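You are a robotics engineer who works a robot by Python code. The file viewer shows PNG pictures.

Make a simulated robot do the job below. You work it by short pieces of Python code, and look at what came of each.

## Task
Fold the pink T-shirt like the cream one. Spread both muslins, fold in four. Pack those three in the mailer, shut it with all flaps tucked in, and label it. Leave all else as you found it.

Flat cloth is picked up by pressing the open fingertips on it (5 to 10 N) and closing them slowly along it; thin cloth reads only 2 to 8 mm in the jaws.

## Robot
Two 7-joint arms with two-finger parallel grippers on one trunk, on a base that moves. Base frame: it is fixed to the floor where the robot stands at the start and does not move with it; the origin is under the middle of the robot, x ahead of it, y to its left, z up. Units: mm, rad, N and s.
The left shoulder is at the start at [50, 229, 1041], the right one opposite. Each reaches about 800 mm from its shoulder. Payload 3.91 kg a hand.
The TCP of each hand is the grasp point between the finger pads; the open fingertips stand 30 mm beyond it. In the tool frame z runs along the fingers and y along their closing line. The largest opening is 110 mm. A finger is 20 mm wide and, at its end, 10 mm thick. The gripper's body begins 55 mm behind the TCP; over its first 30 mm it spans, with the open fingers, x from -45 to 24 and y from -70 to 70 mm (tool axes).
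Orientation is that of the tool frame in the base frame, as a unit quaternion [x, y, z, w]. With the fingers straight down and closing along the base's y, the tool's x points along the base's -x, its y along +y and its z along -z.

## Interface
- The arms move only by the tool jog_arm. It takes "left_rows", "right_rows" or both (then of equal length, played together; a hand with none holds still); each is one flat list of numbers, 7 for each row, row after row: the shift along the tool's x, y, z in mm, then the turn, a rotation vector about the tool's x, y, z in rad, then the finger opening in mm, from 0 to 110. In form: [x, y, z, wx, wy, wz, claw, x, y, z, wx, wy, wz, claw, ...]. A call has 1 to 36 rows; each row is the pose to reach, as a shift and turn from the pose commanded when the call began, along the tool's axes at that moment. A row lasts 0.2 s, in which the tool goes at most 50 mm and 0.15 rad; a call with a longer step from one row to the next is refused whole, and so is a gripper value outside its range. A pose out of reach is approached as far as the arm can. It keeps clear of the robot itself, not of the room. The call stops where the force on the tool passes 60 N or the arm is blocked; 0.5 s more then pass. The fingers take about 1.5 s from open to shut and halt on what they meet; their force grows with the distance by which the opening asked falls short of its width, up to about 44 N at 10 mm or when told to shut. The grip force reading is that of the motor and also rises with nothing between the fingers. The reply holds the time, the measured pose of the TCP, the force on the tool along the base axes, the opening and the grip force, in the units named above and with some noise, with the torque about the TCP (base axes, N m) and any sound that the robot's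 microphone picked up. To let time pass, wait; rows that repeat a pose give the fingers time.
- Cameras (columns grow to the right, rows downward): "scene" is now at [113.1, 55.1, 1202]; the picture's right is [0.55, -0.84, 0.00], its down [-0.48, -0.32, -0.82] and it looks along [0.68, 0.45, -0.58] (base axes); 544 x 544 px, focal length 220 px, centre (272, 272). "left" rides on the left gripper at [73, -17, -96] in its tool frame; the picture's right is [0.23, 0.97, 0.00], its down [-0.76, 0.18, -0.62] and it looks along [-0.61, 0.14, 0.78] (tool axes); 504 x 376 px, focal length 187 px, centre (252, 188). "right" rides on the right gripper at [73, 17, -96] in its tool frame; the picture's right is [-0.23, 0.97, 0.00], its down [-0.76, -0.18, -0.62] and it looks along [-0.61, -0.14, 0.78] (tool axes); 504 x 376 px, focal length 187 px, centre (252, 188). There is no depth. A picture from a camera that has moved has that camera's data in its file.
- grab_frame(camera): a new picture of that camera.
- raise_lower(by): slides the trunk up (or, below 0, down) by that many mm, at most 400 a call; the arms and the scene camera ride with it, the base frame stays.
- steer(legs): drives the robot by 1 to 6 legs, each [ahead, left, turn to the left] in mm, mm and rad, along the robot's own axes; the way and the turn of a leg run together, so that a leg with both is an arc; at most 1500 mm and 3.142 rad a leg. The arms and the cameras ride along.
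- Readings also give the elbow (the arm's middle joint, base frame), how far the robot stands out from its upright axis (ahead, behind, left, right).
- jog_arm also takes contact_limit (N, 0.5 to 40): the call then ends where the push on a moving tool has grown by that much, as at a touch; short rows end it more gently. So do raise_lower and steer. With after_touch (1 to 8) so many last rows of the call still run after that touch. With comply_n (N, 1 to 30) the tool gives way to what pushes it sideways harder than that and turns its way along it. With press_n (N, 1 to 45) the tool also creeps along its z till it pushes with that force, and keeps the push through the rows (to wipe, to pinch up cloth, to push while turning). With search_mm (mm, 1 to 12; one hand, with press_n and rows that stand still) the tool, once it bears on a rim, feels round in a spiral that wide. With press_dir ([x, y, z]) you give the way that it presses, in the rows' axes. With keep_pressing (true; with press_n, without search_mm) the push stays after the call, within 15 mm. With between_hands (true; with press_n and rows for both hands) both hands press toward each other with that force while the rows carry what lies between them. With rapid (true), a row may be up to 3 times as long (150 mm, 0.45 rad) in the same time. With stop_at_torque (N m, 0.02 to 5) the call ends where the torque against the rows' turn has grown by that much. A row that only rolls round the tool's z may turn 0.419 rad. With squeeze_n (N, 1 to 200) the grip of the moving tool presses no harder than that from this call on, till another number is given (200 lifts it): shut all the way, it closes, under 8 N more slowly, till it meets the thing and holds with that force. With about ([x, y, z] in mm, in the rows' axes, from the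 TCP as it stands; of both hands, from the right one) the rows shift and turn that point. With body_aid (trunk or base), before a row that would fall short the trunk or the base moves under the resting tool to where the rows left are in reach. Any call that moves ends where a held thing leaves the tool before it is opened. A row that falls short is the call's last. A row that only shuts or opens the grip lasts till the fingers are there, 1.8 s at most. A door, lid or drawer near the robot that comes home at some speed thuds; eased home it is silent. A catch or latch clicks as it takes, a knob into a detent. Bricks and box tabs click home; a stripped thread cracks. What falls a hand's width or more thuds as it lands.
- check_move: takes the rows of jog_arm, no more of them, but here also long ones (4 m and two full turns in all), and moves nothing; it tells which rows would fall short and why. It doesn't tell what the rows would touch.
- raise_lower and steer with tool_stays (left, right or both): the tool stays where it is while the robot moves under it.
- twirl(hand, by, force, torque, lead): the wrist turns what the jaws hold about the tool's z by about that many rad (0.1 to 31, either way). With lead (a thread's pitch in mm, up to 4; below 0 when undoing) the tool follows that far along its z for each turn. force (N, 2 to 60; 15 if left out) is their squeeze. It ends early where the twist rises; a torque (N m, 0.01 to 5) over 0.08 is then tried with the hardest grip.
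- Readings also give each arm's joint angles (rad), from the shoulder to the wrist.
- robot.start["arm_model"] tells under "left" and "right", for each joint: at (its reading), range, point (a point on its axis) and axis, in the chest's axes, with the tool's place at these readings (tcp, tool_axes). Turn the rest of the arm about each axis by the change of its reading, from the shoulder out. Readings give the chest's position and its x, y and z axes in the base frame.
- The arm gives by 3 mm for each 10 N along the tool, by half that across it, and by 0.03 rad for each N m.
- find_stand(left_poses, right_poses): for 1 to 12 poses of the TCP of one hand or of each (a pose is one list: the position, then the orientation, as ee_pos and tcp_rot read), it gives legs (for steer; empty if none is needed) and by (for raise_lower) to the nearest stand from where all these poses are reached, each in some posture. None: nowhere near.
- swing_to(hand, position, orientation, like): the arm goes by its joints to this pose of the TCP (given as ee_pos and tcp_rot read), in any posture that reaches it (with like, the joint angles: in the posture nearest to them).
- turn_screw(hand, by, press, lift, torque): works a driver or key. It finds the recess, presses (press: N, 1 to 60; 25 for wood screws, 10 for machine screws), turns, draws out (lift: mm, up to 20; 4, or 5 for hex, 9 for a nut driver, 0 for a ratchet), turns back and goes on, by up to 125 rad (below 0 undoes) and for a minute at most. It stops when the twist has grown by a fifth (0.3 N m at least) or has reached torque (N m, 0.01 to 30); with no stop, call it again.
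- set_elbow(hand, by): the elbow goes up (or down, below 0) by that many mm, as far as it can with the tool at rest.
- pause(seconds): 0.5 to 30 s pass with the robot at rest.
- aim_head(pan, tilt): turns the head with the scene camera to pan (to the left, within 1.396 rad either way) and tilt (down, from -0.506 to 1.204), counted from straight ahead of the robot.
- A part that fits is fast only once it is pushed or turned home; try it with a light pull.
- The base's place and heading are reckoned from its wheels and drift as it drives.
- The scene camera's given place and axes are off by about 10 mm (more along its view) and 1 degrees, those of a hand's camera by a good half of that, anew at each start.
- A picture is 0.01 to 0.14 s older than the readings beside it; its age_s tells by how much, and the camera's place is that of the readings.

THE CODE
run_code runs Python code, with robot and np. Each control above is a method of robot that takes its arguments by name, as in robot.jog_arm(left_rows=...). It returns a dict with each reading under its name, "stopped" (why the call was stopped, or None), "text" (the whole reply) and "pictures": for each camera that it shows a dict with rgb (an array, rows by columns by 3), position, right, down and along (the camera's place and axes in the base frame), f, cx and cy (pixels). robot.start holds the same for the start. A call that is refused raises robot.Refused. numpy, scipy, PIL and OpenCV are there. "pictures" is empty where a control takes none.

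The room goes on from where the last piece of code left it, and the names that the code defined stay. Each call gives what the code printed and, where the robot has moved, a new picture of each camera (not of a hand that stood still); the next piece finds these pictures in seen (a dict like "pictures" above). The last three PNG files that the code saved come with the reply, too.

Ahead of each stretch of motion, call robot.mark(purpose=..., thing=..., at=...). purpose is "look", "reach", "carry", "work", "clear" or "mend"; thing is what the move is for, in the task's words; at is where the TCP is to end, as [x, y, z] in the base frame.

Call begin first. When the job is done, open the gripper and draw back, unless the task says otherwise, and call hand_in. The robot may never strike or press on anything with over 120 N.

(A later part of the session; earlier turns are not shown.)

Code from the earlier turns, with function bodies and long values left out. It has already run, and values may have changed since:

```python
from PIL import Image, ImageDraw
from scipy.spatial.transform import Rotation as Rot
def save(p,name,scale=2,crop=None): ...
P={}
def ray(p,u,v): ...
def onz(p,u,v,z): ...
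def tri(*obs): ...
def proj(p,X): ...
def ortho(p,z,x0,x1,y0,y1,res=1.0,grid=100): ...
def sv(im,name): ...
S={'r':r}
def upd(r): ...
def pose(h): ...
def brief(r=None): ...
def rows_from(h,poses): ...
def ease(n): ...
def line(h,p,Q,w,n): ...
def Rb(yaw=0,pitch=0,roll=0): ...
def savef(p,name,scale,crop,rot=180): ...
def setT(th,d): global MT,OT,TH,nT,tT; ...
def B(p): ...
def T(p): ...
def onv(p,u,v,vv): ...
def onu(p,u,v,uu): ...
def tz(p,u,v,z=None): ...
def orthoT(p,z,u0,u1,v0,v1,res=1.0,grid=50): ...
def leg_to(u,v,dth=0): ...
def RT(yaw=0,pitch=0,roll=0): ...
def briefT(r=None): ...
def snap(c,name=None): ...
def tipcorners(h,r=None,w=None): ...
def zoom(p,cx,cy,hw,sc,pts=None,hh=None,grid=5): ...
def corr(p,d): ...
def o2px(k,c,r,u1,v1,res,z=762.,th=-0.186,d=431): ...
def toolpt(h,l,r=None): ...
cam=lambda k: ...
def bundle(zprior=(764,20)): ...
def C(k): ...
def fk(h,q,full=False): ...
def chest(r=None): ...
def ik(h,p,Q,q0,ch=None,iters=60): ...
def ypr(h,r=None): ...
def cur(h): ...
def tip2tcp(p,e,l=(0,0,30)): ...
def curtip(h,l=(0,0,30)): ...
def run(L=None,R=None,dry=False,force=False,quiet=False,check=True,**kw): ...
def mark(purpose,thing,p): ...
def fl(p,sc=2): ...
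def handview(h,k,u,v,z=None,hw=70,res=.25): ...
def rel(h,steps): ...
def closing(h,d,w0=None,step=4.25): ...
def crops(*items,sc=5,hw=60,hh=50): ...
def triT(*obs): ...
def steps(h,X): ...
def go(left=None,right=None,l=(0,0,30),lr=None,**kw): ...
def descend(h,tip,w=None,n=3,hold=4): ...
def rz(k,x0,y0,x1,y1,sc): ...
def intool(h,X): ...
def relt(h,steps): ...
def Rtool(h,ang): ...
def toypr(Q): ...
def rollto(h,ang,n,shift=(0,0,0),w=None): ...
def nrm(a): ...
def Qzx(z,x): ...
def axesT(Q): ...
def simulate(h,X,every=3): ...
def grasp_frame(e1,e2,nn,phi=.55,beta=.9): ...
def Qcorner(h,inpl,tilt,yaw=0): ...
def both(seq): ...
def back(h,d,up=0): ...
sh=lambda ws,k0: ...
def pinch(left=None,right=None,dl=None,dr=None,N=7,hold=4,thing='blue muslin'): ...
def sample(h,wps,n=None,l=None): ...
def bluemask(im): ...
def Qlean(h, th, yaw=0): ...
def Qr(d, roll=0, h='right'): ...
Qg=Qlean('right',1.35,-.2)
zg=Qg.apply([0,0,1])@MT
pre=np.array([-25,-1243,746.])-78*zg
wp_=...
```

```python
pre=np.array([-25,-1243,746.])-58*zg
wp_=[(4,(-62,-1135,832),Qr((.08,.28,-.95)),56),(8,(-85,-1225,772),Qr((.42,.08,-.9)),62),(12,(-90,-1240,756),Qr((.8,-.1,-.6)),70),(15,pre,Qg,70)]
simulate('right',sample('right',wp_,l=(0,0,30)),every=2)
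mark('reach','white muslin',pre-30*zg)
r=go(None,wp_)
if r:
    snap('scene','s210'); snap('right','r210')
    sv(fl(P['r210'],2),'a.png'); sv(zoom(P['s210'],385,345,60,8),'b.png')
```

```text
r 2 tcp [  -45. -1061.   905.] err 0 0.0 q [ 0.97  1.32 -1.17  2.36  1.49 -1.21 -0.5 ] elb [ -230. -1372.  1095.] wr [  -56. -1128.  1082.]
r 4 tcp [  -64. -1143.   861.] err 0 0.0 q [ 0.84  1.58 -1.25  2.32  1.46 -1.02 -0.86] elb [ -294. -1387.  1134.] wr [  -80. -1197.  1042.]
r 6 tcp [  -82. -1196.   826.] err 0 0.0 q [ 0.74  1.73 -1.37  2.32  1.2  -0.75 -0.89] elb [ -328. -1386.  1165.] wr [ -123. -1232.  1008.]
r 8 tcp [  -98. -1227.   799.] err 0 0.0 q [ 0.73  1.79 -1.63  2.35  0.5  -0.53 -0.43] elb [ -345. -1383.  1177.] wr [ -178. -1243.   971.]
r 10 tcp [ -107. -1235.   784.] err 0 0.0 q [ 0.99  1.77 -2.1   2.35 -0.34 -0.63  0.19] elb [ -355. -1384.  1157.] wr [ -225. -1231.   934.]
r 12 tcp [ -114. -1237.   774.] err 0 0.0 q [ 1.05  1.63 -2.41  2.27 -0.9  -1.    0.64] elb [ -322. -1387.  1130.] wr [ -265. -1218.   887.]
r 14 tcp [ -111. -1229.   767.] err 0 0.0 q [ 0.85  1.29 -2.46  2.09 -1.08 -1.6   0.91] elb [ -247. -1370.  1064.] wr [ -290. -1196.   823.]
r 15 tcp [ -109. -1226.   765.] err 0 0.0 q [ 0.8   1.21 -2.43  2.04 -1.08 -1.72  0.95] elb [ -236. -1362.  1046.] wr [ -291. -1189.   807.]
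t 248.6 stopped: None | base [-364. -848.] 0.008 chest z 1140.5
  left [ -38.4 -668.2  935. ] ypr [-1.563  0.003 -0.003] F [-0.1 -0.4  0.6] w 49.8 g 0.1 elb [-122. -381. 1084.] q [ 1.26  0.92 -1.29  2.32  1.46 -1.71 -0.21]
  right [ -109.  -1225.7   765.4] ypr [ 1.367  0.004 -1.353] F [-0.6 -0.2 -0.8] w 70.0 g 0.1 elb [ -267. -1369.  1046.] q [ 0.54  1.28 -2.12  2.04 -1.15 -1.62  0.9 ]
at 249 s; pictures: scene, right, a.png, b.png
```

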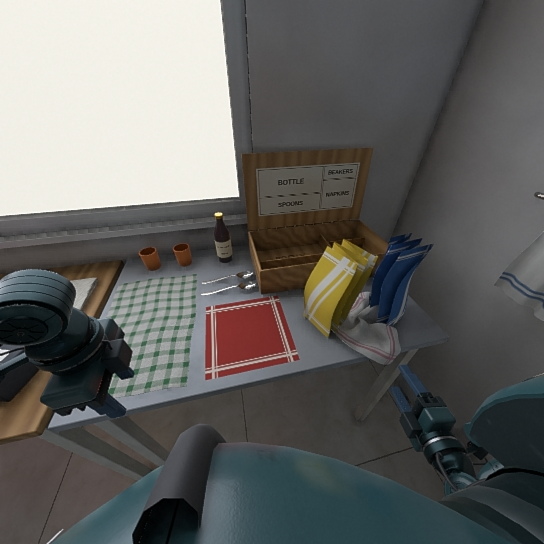

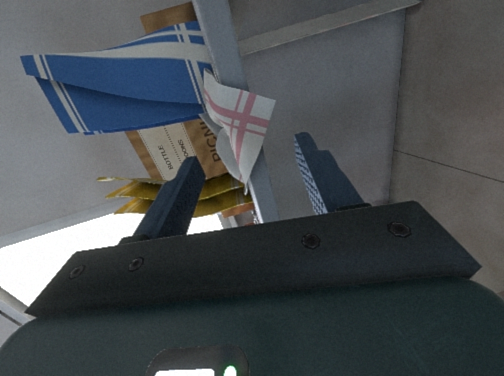

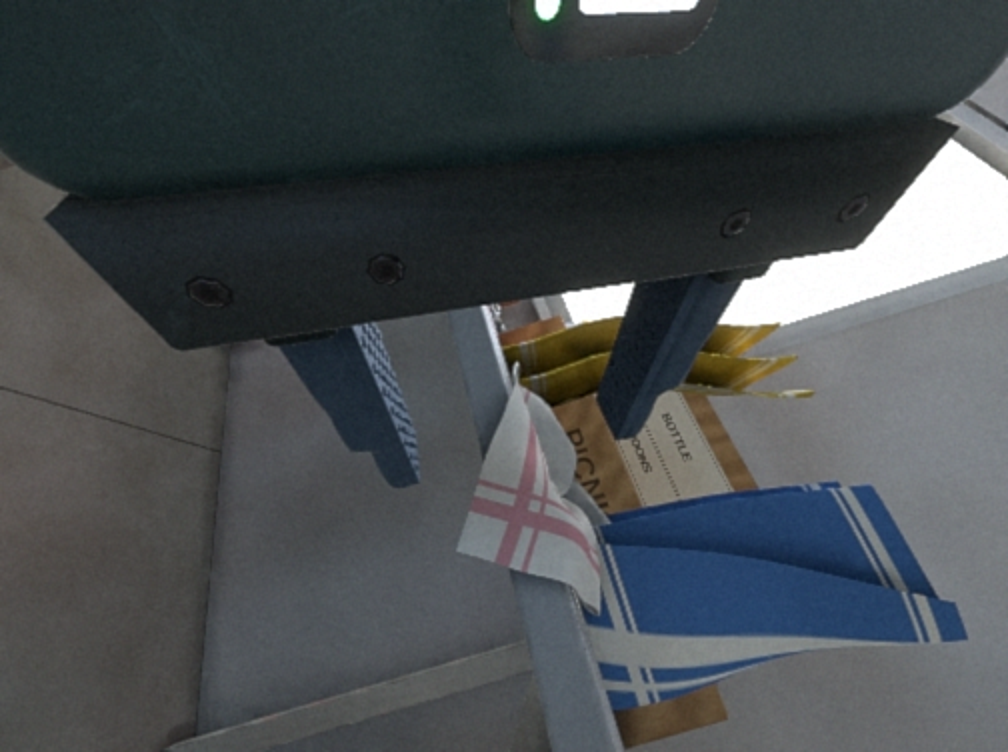

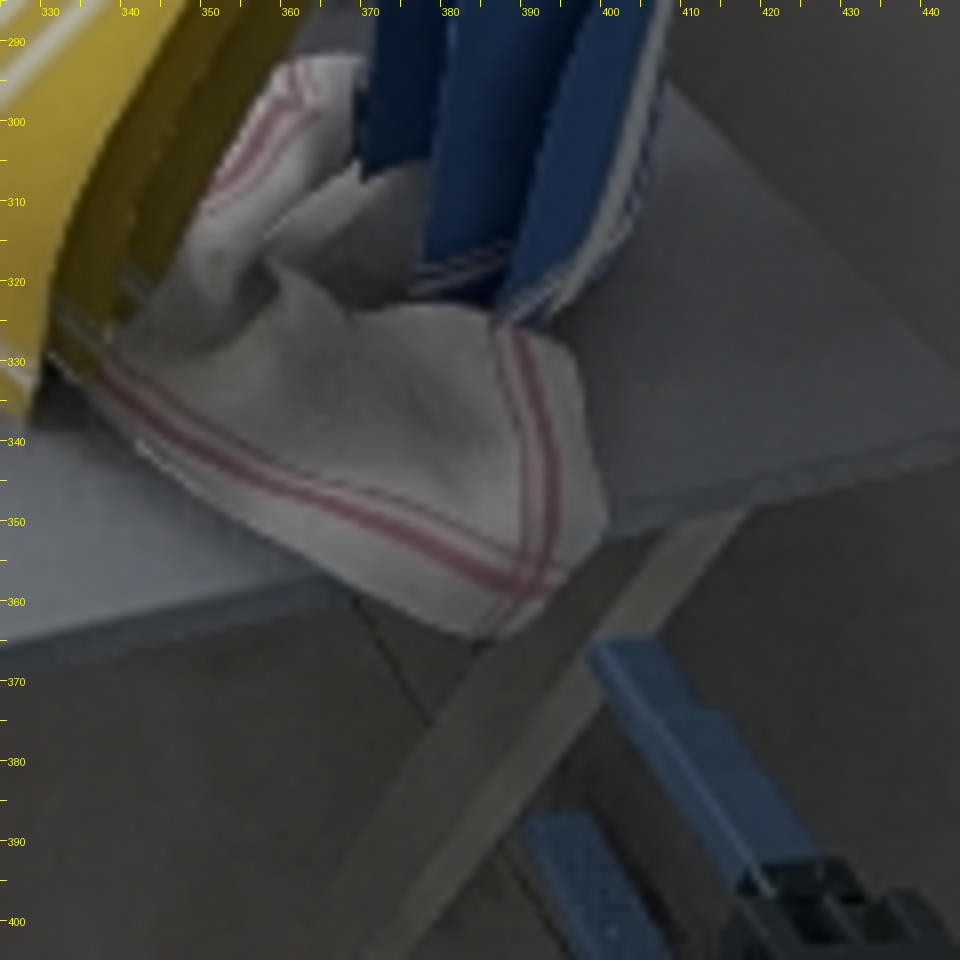

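```python
sv(zoom(P['r210'],245,135,70,7),'a.png')
print('tip',triT(('r210',275.3,100),('s210',388,364.3)))
print('cross',triT(('r210',242,119),('s210',391,358.3)))
print('left stripe end',triT(('r210',270,120),('s210',385.3,364.5)))
print('right stripe end',triT(('r210',251,93),('s210',394.5,358.5)))
print('right kink',triT(('r210',220,83),('s210',400.5,351)))
print('edge',[tz(C('s210'),*px,757).round() for px in [(330,363.5),(363,357),(402,348),(440,339.5)]])
for px in [(222,0),(232,50),(266,205)]: print(onu(C('r210'),*px,-15) if 0 else '')
```

```text
tip (array([  -29.4, -1258.3,   713.6]), [2.4, 2.4])
cross (array([  -30.4, -1252.1,   748.9]), [1.3, 1.3])
left stripe end (array([  -31.9, -1243.7,   723.4]), [1.8, 1.8])
right stripe end (array([  -27.7, -1270.7,   734.5]), [1.2, 1.2])
right kink (array([  -22.1, -1284.9,   757.9]), [2.0, 2.0])
edge [array([   -9., -1084.,   757.]), array([  -13., -1176.,   757.]), array([  -15., -1293.,   757.]), array([  -19., -1414.,   757.])]



at 249 s; pictures: a.png
```

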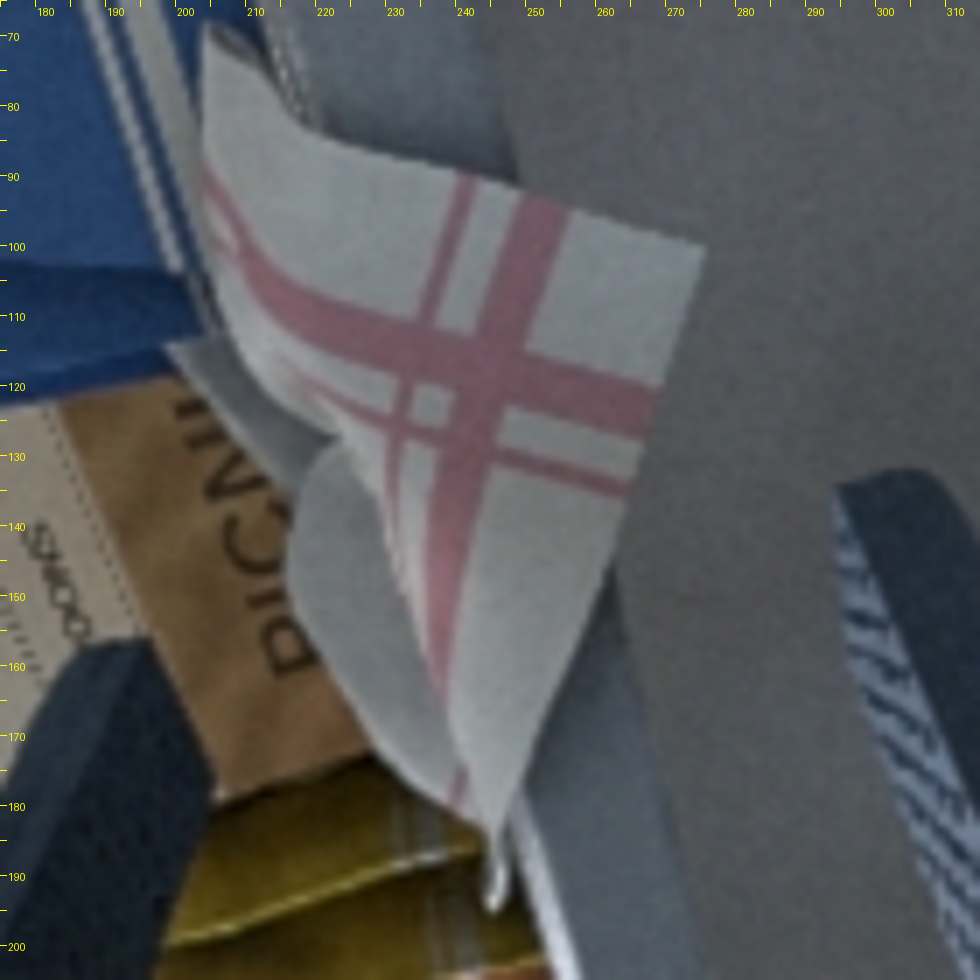

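```python
for px in [(248,88),(262,146),(273,200),(218,82),(249,180),(255,205)]: print(px,onu(C('r210'),*px,-14).round(1))
print(onu(C('r210'),275.6,100.2,-29.5).round(1))
Qs=Qlean('right',1.7,-.15); print(toolpt('right',(0,35,30)).round())
wp_=[(4,(-58,-1253,704),Qlean('right',1.62,-.17),70),(7,(-22,-1259,704),Qs,70),(9,(-7,-1261,708),Qs,70),(10.5,(-8,-1261,718),Qs,70),(13,(-19,-1259,726),Qs,70),(15,(-30,-1257,738),Qlean('right',1.66,-.15),70),(17,(-37,-1256,752),Qlean('right',1.6,-.15),70)]
go(None,wp_,l=(0,35,30),dry=True); simulate('right',sample('right',wp_,l=(0,35,30)),every=2)
```

```text
(248, 88) [  -14.  -1276.6   734.7]
(262, 146) [  -14.  -1219.    735.1]
(273, 200) [  -14.  -1149.5   738.2]
(218, 82) [  -14.  -1288.4   760.3]
(249, 180) [  -14.  -1185.4   759.6]
(255, 205) [  -14.  -1150.7   761.6]
[  -29.5 -1260.    715. ]
[  110. -1272.   725.]
right max step 13.7 0.09
every row is in reach
r 2 tcp [ -103. -1235.   752.] err 0 0.0 q [ 0.51  1.2  -2.11  1.89 -1.2  -1.71  0.98] elb [ -259. -1360.  1024.] wr [ -289. -1199.   772.]
r 4 tcp [  -89. -1248.   737.] err 0 0.0 q [ 0.48  1.1  -2.08  1.68 -1.24 -1.8   1.07] elb [ -249. -1345.   998.] wr [ -276. -1216.   728.]
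r 6 tcp [  -67. -1252.   735.] err 0 0.0 q [ 0.49  1.07 -2.06  1.59 -1.25 -1.8   1.11] elb [ -242. -1339.   990.] wr [ -253. -1223.   713.]
r 8 tcp [  -46. -1255.   736.] err 0 0.0 q [ 0.53  1.06 -2.05  1.56 -1.24 -1.76  1.13] elb [ -236. -1338.   991.] wr [ -232. -1227.   712.]
r 10 tcp [  -41. -1256.   746.] err 0 0.0 q [ 0.55  1.09 -2.05  1.6  -1.24 -1.74  1.11] elb [ -236. -1342.   999.] wr [ -228. -1228.   721.]
r 12 tcp [  -47. -1255.   754.] err 0 0.0 q [ 0.55  1.11 -2.05  1.64 -1.26 -1.75  1.09] elb [ -239. -1346.  1005.] wr [ -234. -1227.   729.]
r 14 tcp [  -58. -1253.   763.] err 0 0.0 q [ 0.55  1.15 -2.06  1.71 -1.27 -1.76  1.07] elb [ -245. -1352.  1013.] wr [ -245. -1225.   741.]
r 16 tcp [  -66. -1252.   780.] err 0 0.0 q [ 0.58  1.23 -2.08  1.83 -1.28 -1.7   1.02] elb [ -255. -1363.  1036.] wr [ -254. -1223.   770.]
r 17 tcp [  -68. -1251.   786.] err 0 0.0 q [ 0.59  1.27 -2.09  1.88 -1.28 -1.68  1.01] elb [ -259. -1367.  1044.] wr [ -255. -1223.   781.]
at 249 s; pictures: scene
```

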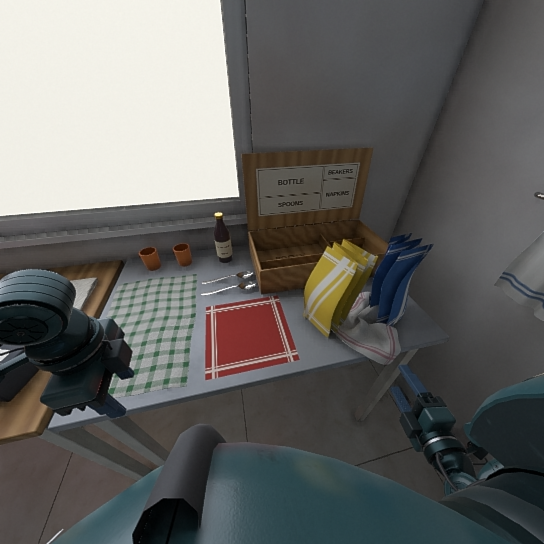

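```python
wp_=[(4,(-58,-1253,706),Qlean('right',1.62,-.17),70),(7,(-22,-1259,706),Qs,70),(9,(-6,-1262,710),Qs,70),(10.5,(-7,-1262,720),Qs,70),(13,(-18,-1260,728),Qs,70),(15,(-29,-1258,739),Qlean('right',1.66,-.15),70),(17,(-34,-1257,750),Qlean('right',1.6,-.15),70)]
mark('reach','white muslin',(-65,-1252,785))
go(None,wp_,l=(0,35,30))
snap('scene','s211'); snap('right','r211')
sv(rz('r211',170,60,350,230,6),'a.png'); sv(zoom(P['s211'],390,355,40,12),'b.png')
```

```text
t 252.6 stopped: None | base [-364. -848.] 0.008 chest z 1141.1
  left [ -38.4 -668.2  935. ] ypr [-1.563  0.003 -0.003] F [-0.1 -0.3  0.4] w 49.8 g 0.0 elb [-122. -381. 1085.] q [ 1.26  0.93 -1.3   2.32  1.45 -1.71 -0.21]
  right [  -64.7 -1252.2   783.9] ypr [ 1.42  -0.005 -1.597] F [-0.2 -0.2 -0.6] w 70.0 g 0.1 elb [ -265. -1368.  1043.] q [ 0.51  1.27 -1.98  1.87 -1.29 -1.64  1.  ]
at 253 s; pictures: scene, right, a.png, b.png
```

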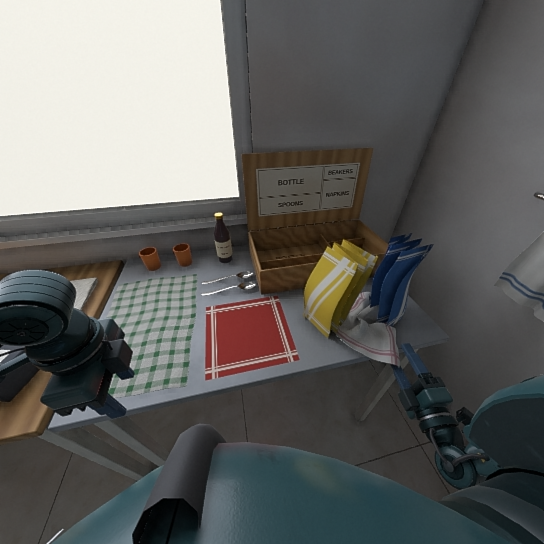

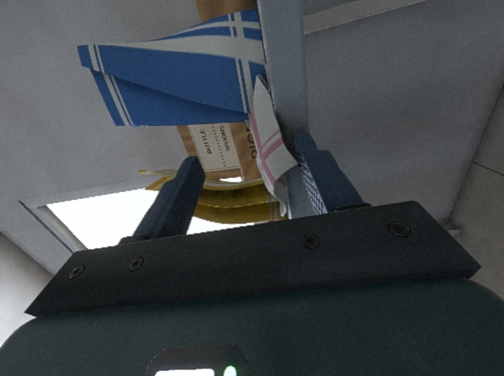

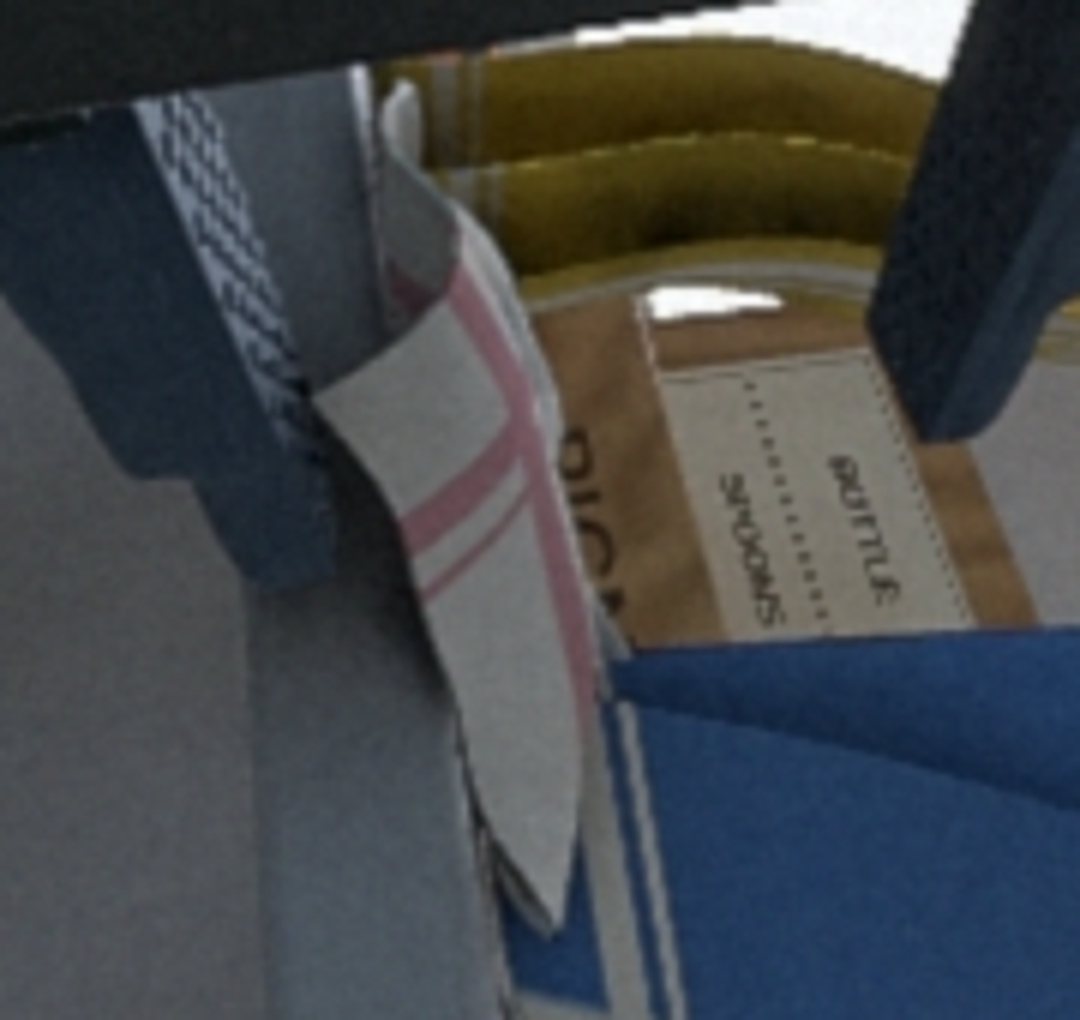

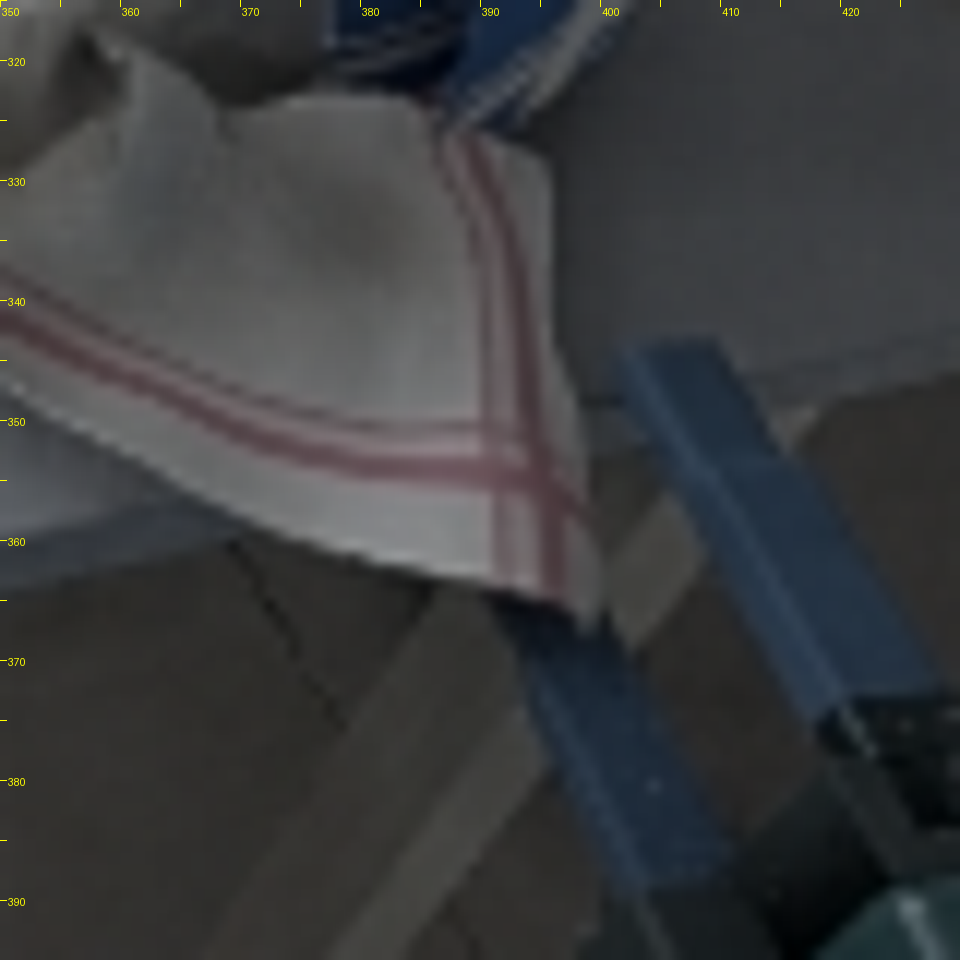

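```python
Qh=Qlean('right',1.55,-.12)
t0=curtip('right')
mark('reach','white muslin',(-58,-1254,768))
go(None,[(2,(-31,-1257,780),Qh,50),(4,(-28,-1258,774),Qh,28),(6,(-27,-1258,769),Qh,6),(7,(-27,-1258,767),Qh,0),(9,(-27.5,-1258,767),Qh,0)])
snap('right','r212')
w=S['r']['right_gripper_width']
if w>0.4:
    mark('carry','white muslin',(-110,-1250,815))
    go(None,[(5,(-82,-1246,800),Qlean('right',1.3,-.05),0)])
snap('scene','s213'); snap('right','r213')
sv(rz('r212',170,60,350,230,5),'a.png'); sv(np.hstack([zoom(P['s211'],370,305,80,5),zoom(P['s213'],370,305,80,5)]),'b.png'); sv(fl(P['r213'],2),'c.png')
```

```text
t 254.4 stopped: None | base [-364. -848.] 0.008 chest z 1141.1
  left [ -38.5 -668.2  935. ] ypr [-1.563  0.003 -0.003] F [-0.1 -0.3  0.5] w 49.8 g 0.1 elb [-122. -381. 1085.] q [ 1.26  0.93 -1.3   2.32  1.45 -1.71 -0.21]
  right [  -56.8 -1254.7   767.8] ypr [ 1.455  0.002 -1.549] F [-0.6 -0.3 -0.2] w 1.9 g 43.8 elb [ -263. -1367.  1040.] q [ 0.52  1.26 -1.98  1.82 -1.29 -1.56  1.04]
t 255.8 stopped: None | base [-364. -848.] 0.008 chest z 1141.1
  left [ -38.5 -668.2  935. ] ypr [-1.563  0.003 -0.003] F [-0.1 -0.3  0.4] w 49.8 g 0.1 elb [-122. -381. 1085.] q [ 1.26  0.92 -1.3   2.32  1.45 -1.71 -0.21]
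  right [ -111.2 -1244.5   807.5] ypr [ 1.521 -0.001 -1.301] F [-0.3 -0.5 -0.4] w 1.9 g 43.4 elb [ -308. -1386.  1118.] q [ 0.51  1.56 -2.02  2.15 -1.34 -1.33  0.96]
at 256 s; pictures: scene, right, a.png, b.png, c.png
```

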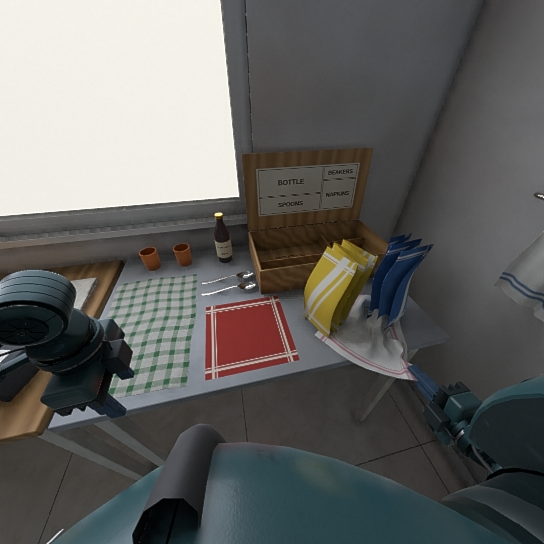

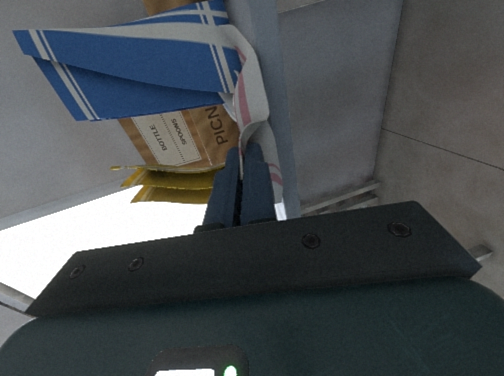

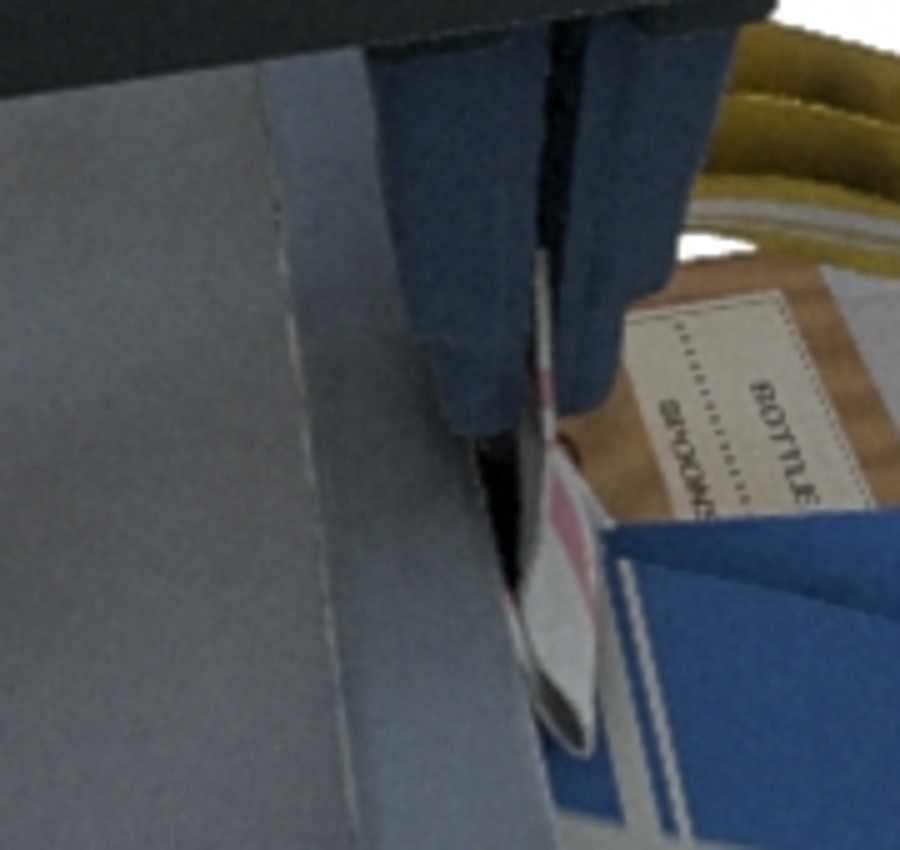

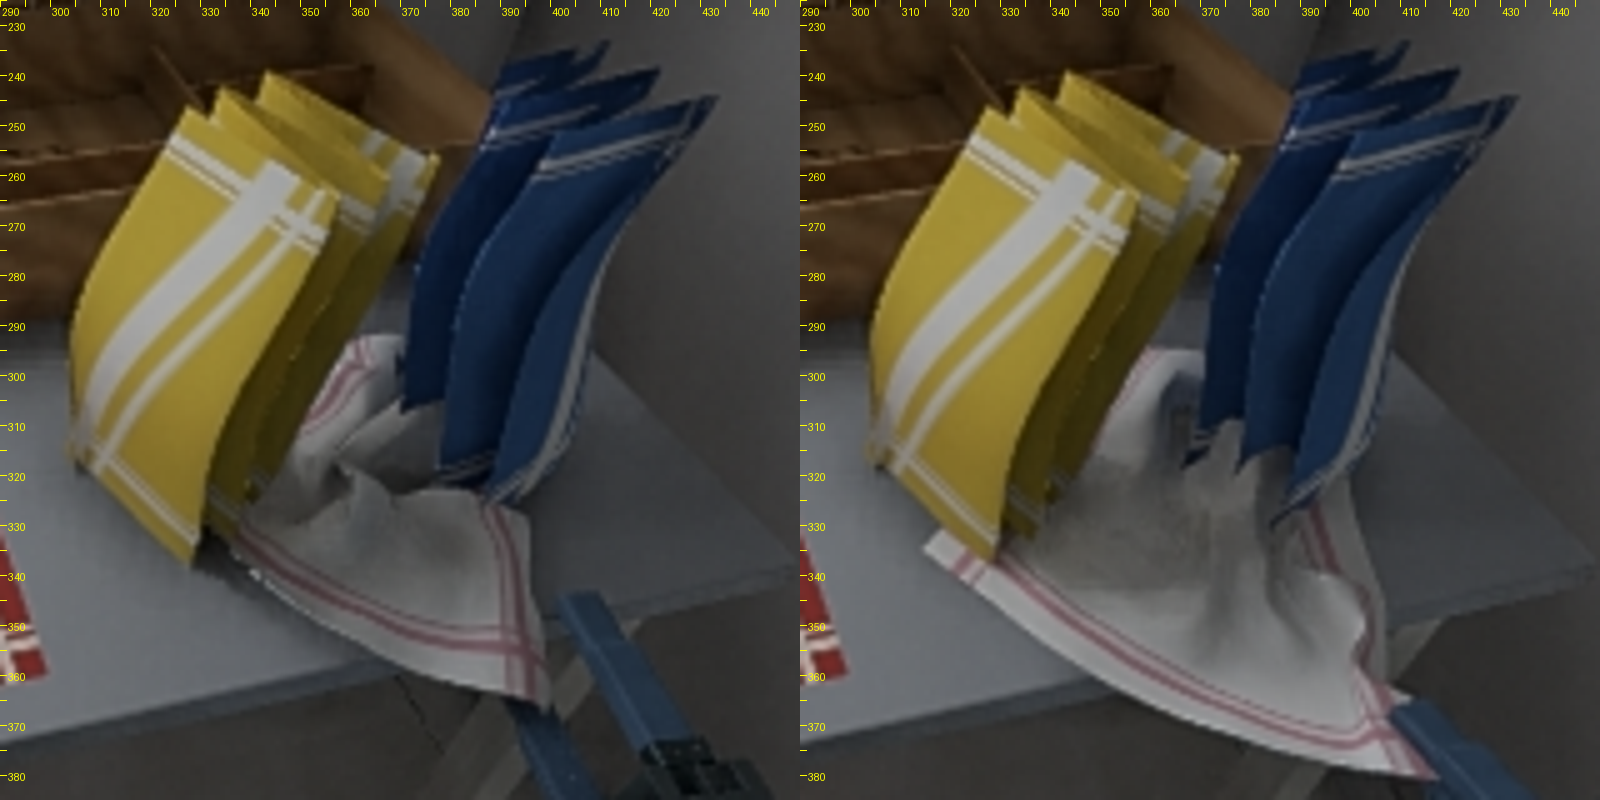

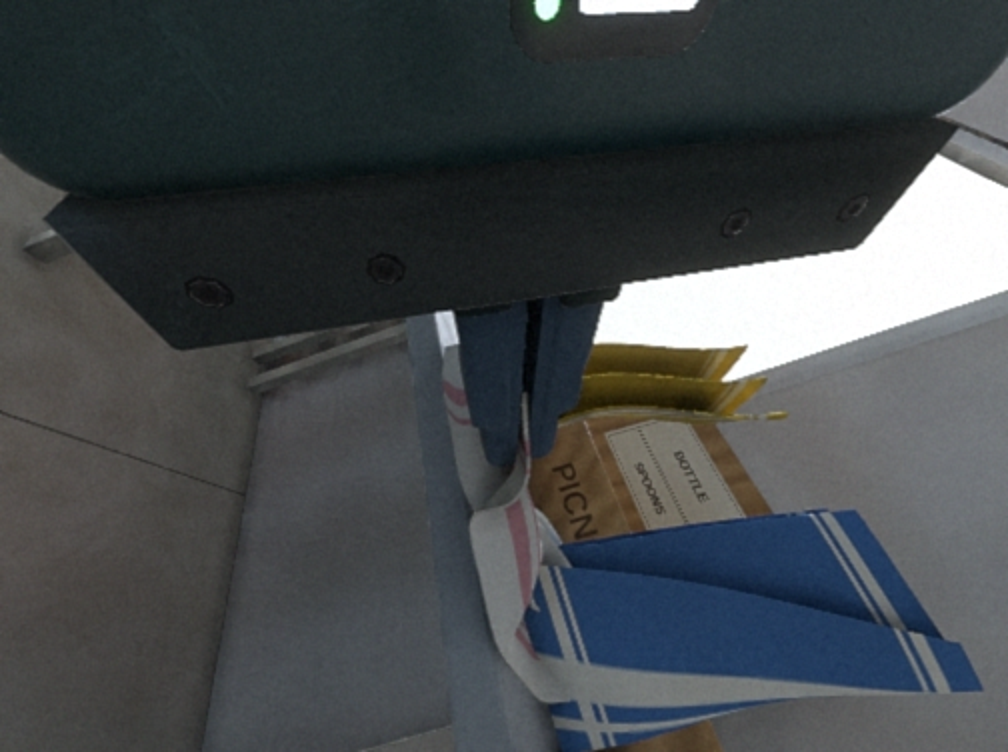

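```python
ims=[]
for k in ['s34','s35','s36','s37','s38','s40','s43','s44']:
    ims.append(np.array(Image.fromarray(P[k]['rgb']).crop((150,130,430,390)).resize((490,455),Image.BICUBIC)))
sv(np.vstack([np.hstack(ims[:4]),np.hstack(ims[4:])]),'a.png')
def handpose(k):
    p=P[k]; h=k[0]
    if h=='r': cp=np.array([73,17,-96.]); R_=np.array([[-0.23,0.97,0],[-0.76,-0.18,-0.62],[-0.61,-0.14,0.78]])
    else: cp=np.array([73,-17,-96.]); R_=np.array([[0.23,0.97,0],[-0.76,0.18,-0.62],[-0.61,0.14,0.78]])
    Wm=np.array([p['right'],p['down'],p['along']]).T@np.linalg.inv(R_.T)
    t=np.array(p['position'])-Wm@cp
    return T(t+30*Wm[:,2]).round(),(Wm[:,2]@MT).round(2),(Wm[:,0]@MT).round(2)
for k in ['r34','r35','r36','r37','r38','r40','r41','r42','r43','r44','r45','l34','l35','l36','l37','l38','l40','l41','l42','l43','l44','l45']: print(k,*handpose(k))
```

```text
r34 [ 111. -150.  929.] [ 0.06  0.81 -0.58] [-0.04 -0.58 -0.81]
r35 [171.  44. 992.] [ 0.85 -0.32  0.42] [-0.01 -0.81 -0.59]
r36 [ 219.   17. 1027.] [ 0.85 -0.32  0.43] [-0.01 -0.81 -0.59]
r37 [ 271.  -12. 1085.] [ 0.56  0.68 -0.48] [ 0.52 -0.73 -0.45]
r38 [ 40. -24. 781.] [ 0.6   0.72 -0.35] [ 0.62 -0.69 -0.36]
r40 [275. -51. 784.] [ 0.01  0.08 -1.  ] [-0.   -1.   -0.08]
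r41 [271. -50. 759.] [ 0.01  0.08 -1.  ] [ 0.   -1.   -0.08]
r42 [267. -52. 770.] [-0.01  0.08 -1.  ] [-0.   -1.   -0.08]
r43 [260. -49. 759.] [ 0.01 -0.   -1.  ] [ 0. -1. -0.]
r44 [101. -38. 776.] [ 0.79 -0.04 -0.61] [-0.05 -1.    0.  ]
r45 [  70. -106.  865.] [ 0.5   0.12 -0.86] [-0.12 -0.97 -0.2 ]
l34 [ 156.   55. 1131.] [ 0.72  0.09 -0.7 ] [-0.12  0.99  0.01]
l35 [ 262.   30. 1246.] [ 0.64  0.4  -0.66] [-0.52  0.85  0.  ]
l36 [ 262.   30. 1246.] [ 0.64  0.4  -0.66] [-0.52  0.85  0.  ]
l37 [ 271.  203. 1085.] [ 0.65 -0.52 -0.57] [ 0.39  0.85 -0.34]
l38 [ 44. 215. 780.] [ 0.72 -0.57 -0.41] [ 0.49  0.82 -0.28]
l40 [282. 197. 784.] [-0.   -0.07 -1.  ] [-0.    1.   -0.07]
l41 [279. 197. 759.] [ 0.01 -0.07 -1.  ] [ 0.    1.   -0.08]
l42 [281. 199. 773.] [-0.01 -0.   -1.  ] [-0.  1. -0.]
l43 [275. 195. 758.] [ 0.01  0.01 -1.  ] [-0.  1.  0.]
l44 [111. 211. 775.] [ 0.8  -0.04 -0.61] [ 0.06  1.   -0.  ]
l45 [ 75. 151. 851.] [ 0.4   0.19 -0.9 ] [-0.41  0.91  0.  ]
at 256 s; pictures: a.png
```

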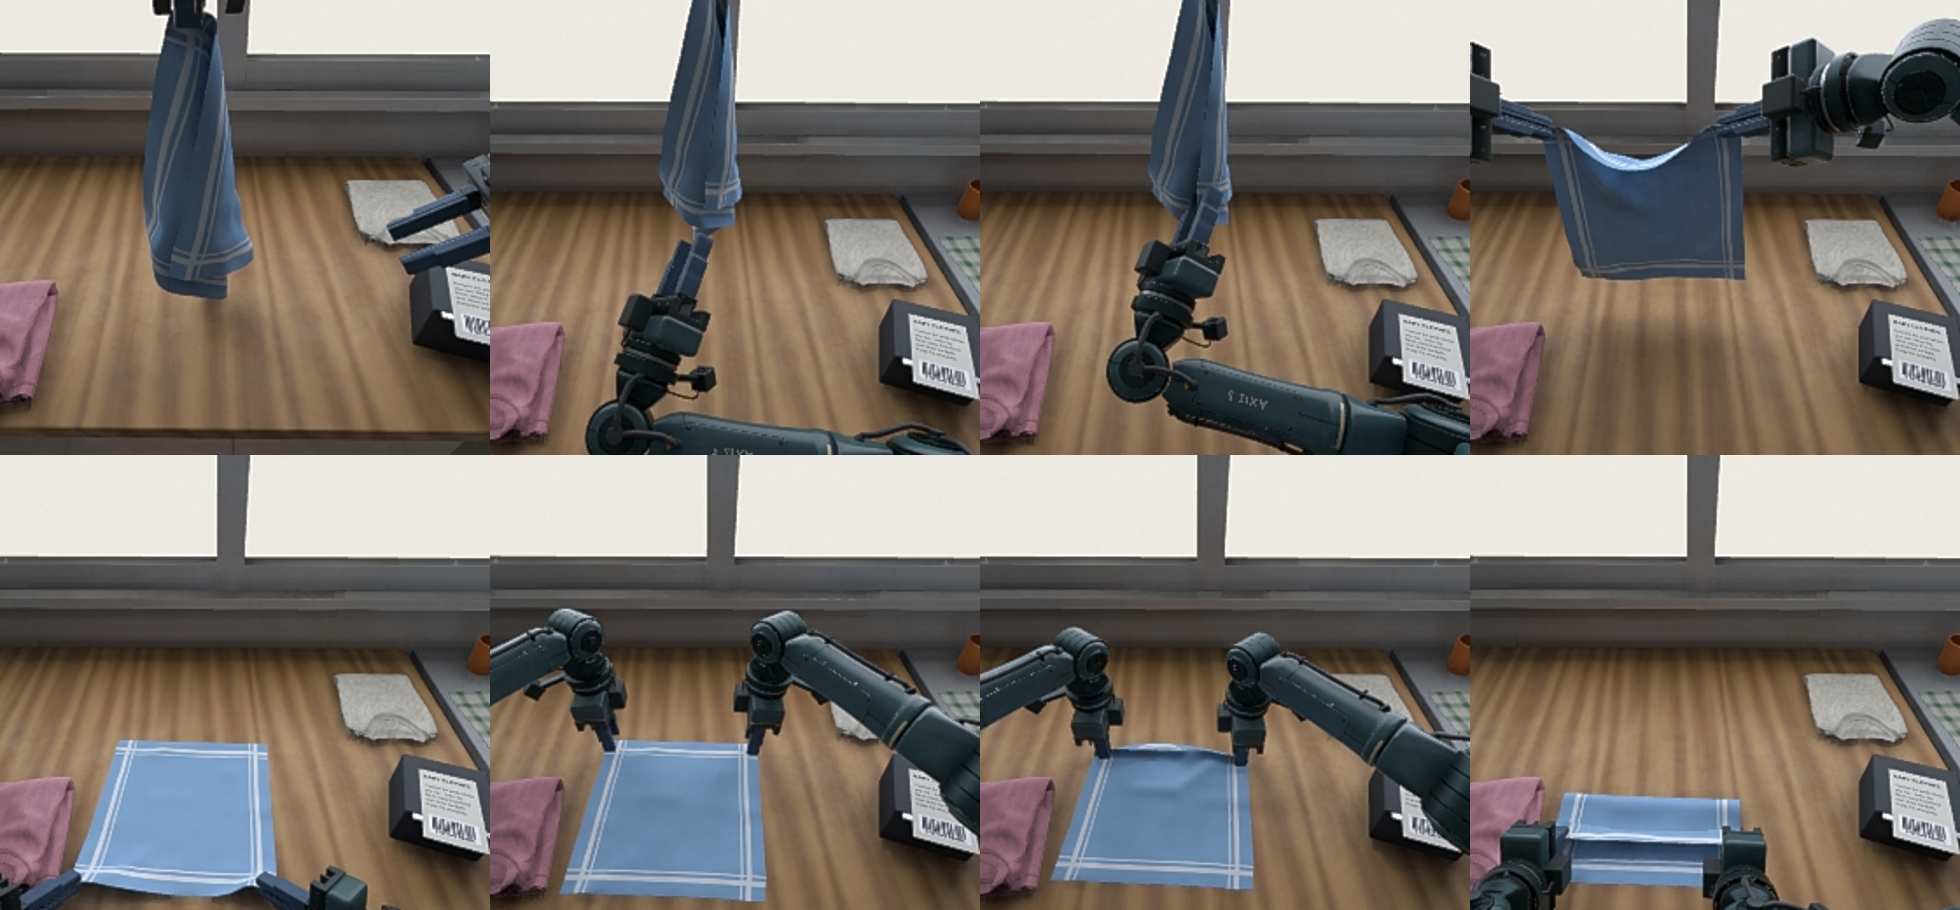

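```python
wp_=[(5,(-72,-1245,830),Qr((.62,.1,-.78)),0),(9,(-58,-1215,910),Qr((.3,.25,-.92)),0),(13,(-35,-1130,1030),Qr((.3,.4,-.86)),0),(17,(10,-1000,1160),Qr((.55,.3,-.78)),0),(22,(60,-870,1245),Qr((.75,.0,-.66)),0)]
go(None,wp_,dry=True); simulate('right',sample('right',wp_,l=(0,0,30)),every=2)
```

```text
right max step 42.9 0.145
right hand would fall short: row 24, 25, 26 (row 24: joint 2, 7 at its end (1 is at the shoulder); short by 29.0 mm and 0.07 rad; another posture of the arm reaches the last pose; with body_aid the robot looks for a place from which the rows are in reach)
r 2 tcp [ -107. -1246.   818.] err 0 0.0 q [ 0.56  1.71 -1.96  2.26 -1.24 -1.04  0.92] elb [ -332. -1386.  1159.] wr [ -279. -1244.   900.]
r 4 tcp [  -96. -1247.   842.] err 0 0.0 q [ 0.56  1.94 -1.66  2.39 -0.75 -0.49  0.64] elb [ -363. -1373.  1219.] wr [ -233. -1260.   973.]
r 6 tcp [  -85. -1246.   869.] err 0 0.0 q [ 0.14  2.1  -1.09  2.4  -0.11 -0.22  0.35] elb [ -323. -1353.  1283.] wr [ -185. -1271.  1028.]
r 8 tcp [  -72. -1232.   913.] err 0 0.0 q [-0.16  2.42 -0.73  2.36  0.18  0.1   0.43] elb [ -262. -1291.  1360.] wr [ -136. -1272.  1088.]
r 10 tcp [  -62. -1209.   964.] err 0 0.0 q [ 0.03  2.46 -0.67  2.36 -0.31  0.35  1.03] elb [ -302. -1282.  1374.] wr [ -119. -1265.  1136.]
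r 12 tcp [  -51. -1167.  1024.] err 0 0.0 q [ 0.21  2.45 -0.53  2.37 -0.36  0.56  1.27] elb [ -343. -1281.  1373.] wr [ -107. -1240.  1190.]
r 14 tcp [  -36. -1112.  1089.] err 0 0.0 q [ 0.28  2.46 -0.24  2.38 -0.41  0.65  1.6 ] elb [ -359. -1275.  1376.] wr [ -100. -1187.  1252.]
r 16 tcp [  -16. -1042.  1157.] err 0 0.0 q [ 0.24  2.46  0.21  2.37 -0.64  0.64  2.11] elb [ -351. -1268.  1382.] wr [ -108. -1106.  1310.]
r 18 tcp [   4. -975. 1206.] err 0 0.0 q [-0.03  2.47  0.73  2.27 -1.02  0.82  2.7 ] elb [ -290. -1260.  1391.] wr [ -112. -1022.  1350.]
r 20 tcp [  26. -904. 1247.] err 35 0.08 q [-0.64  2.47  1.49  2.04 -1.4   1.39  2.9 ] elb [ -160. -1254.  1345.] wr [ -96. -965. 1397.]
r 22 tcp [  37. -870. 1265.] err 73 0.16 q [-0.7   2.47  1.58  1.99 -1.46  1.45  2.9 ] elb [ -148. -1254.  1335.] wr [ -88. -969. 1410.]
at 256 s; pictures: scene
```

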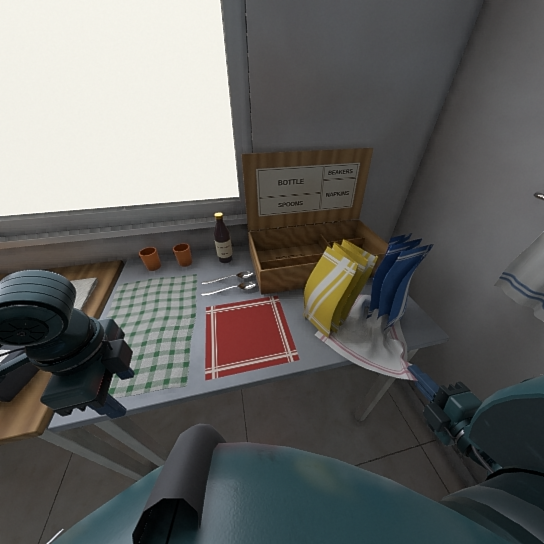

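```python
wp_=[(4,(-84,-1228,785),Qr((.55,.02,-.83)),0),(8,(-62,-1140,835),Qr((.12,.25,-.96)),0),(12,(-20,-1020,930),Qr((.12,.36,-.92)),0),(16,(25,-930,1070),Qr((.4,.35,-.85)),0),(21,(70,-870,1240),Qr((.78,.05,-.62)),0)]
go(None,wp_,dry=True); simulate('right',sample('right',wp_,l=(0,0,30)),every=2)
```

```text
right max step 29.8 0.147
every row is in reach
r 2 tcp [ -109. -1240.   808.] err 0 0.0 q [ 0.58  1.73 -1.94  2.3  -1.09 -0.94  0.81] elb [ -334. -1386.  1162.] wr [ -270. -1237.   909.]
r 4 tcp [ -101. -1229.   810.] err 0 0.0 q [ 0.44  1.83 -1.47  2.41 -0.1  -0.57  0.11] elb [ -335. -1382.  1195.] wr [ -206. -1232.   968.]
r 6 tcp [  -85. -1197.   830.] err 0 0.0 q [ 0.06  1.83 -0.81  2.39  0.94 -0.62 -0.56] elb [ -302. -1380.  1206.] wr [ -138. -1220.  1011.]
r 8 tcp [  -66. -1148.   864.] err 0 0.0 q [ 0.03  1.64 -0.46  2.36  1.41 -0.95 -0.82] elb [ -294. -1386.  1154.] wr [  -89. -1195.  1046.]
r 10 tcp [  -46. -1090.   905.] err 0 0.0 q [ 0.22  1.27 -0.35  2.39  1.4  -1.37 -0.71] elb [ -272. -1371.  1049.] wr [  -69. -1152.  1083.]
r 12 tcp [  -24. -1031.   958.] err 0 0.0 q [ 0.59  0.95 -0.48  2.37  1.41 -1.68 -0.51] elb [ -193. -1324.   996.] wr [  -47. -1100.  1133.]
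r 14 tcp [  -4. -981. 1024.] err 0 0.0 q [ 0.91  0.72 -0.58  2.35  1.38 -1.84 -0.33] elb [ -113. -1272.  1006.] wr [  -46. -1049.  1196.]
r 16 tcp [  13. -940. 1095.] err 0 0.0 q [ 1.19  0.56 -0.67  2.31  1.32 -1.91 -0.22] elb [  -57. -1231.  1056.] wr [  -63. -1007.  1257.]
r 18 tcp [  30. -905. 1178.] err 0 0.0 q [ 1.61  0.46 -0.9   2.18  1.29 -1.91 -0.1 ] elb [  -29. -1200.  1165.] wr [ -84. -950. 1323.]
r 20 tcp [  44. -876. 1247.] err 0 0.0 q [ 1.96  0.35 -1.12  2.    1.26 -1.91 -0.08] elb [  -41. -1165.  1262.] wr [-100. -891. 1370.]
r 21 tcp [  47. -872. 1259.] err 0 0.0 q [ 2.01  0.33 -1.16  1.97  1.25 -1.91 -0.09] elb [  -45. -1159.  1276.] wr [-102. -881. 1377.]
at 256 s; pictures: scene
```

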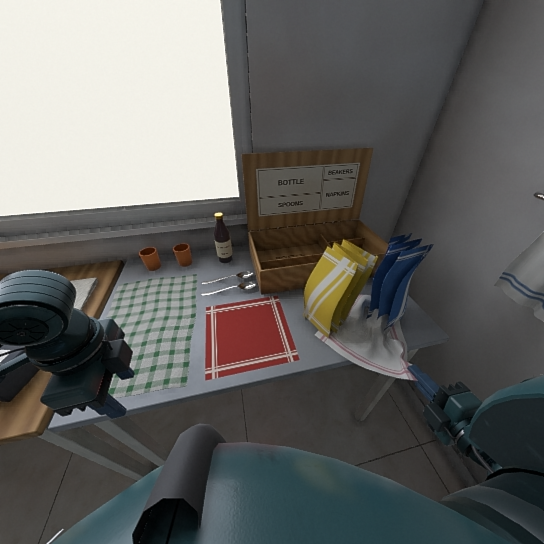

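```python
mark('carry','white muslin',(47,-872,1259))
go(None,wp_)
snap('scene','s214'); snap('right','r214'); snap('left','l214')
sv(zoom(P['s214'],240,220,130,4),'a.png'); sv(fl(P['r214'],2),'b.png')
```

```text
t 263.2 stopped: None | base [-364. -848.] 0.008 chest z 1140.5
  left [ -38.4 -668.3  935. ] ypr [-1.563  0.003 -0.003] F [-0.  -0.3  0.4] w 49.8 g 0.0 elb [-122. -382. 1084.] q [ 1.26  0.92 -1.29  2.32  1.46 -1.71 -0.21]
  right [  47.  -871.9 1258.8] ypr [ 1.604  0.033 -0.901] F [-0.6  0.3 -0.7] w 1.9 g 43.2 elb [  -71. -1173.  1310.] q [ 2.17  0.38 -1.32  1.96  1.36 -1.76 -0.04]
at 264 s; pictures: scene, right, a.png, b.png
```

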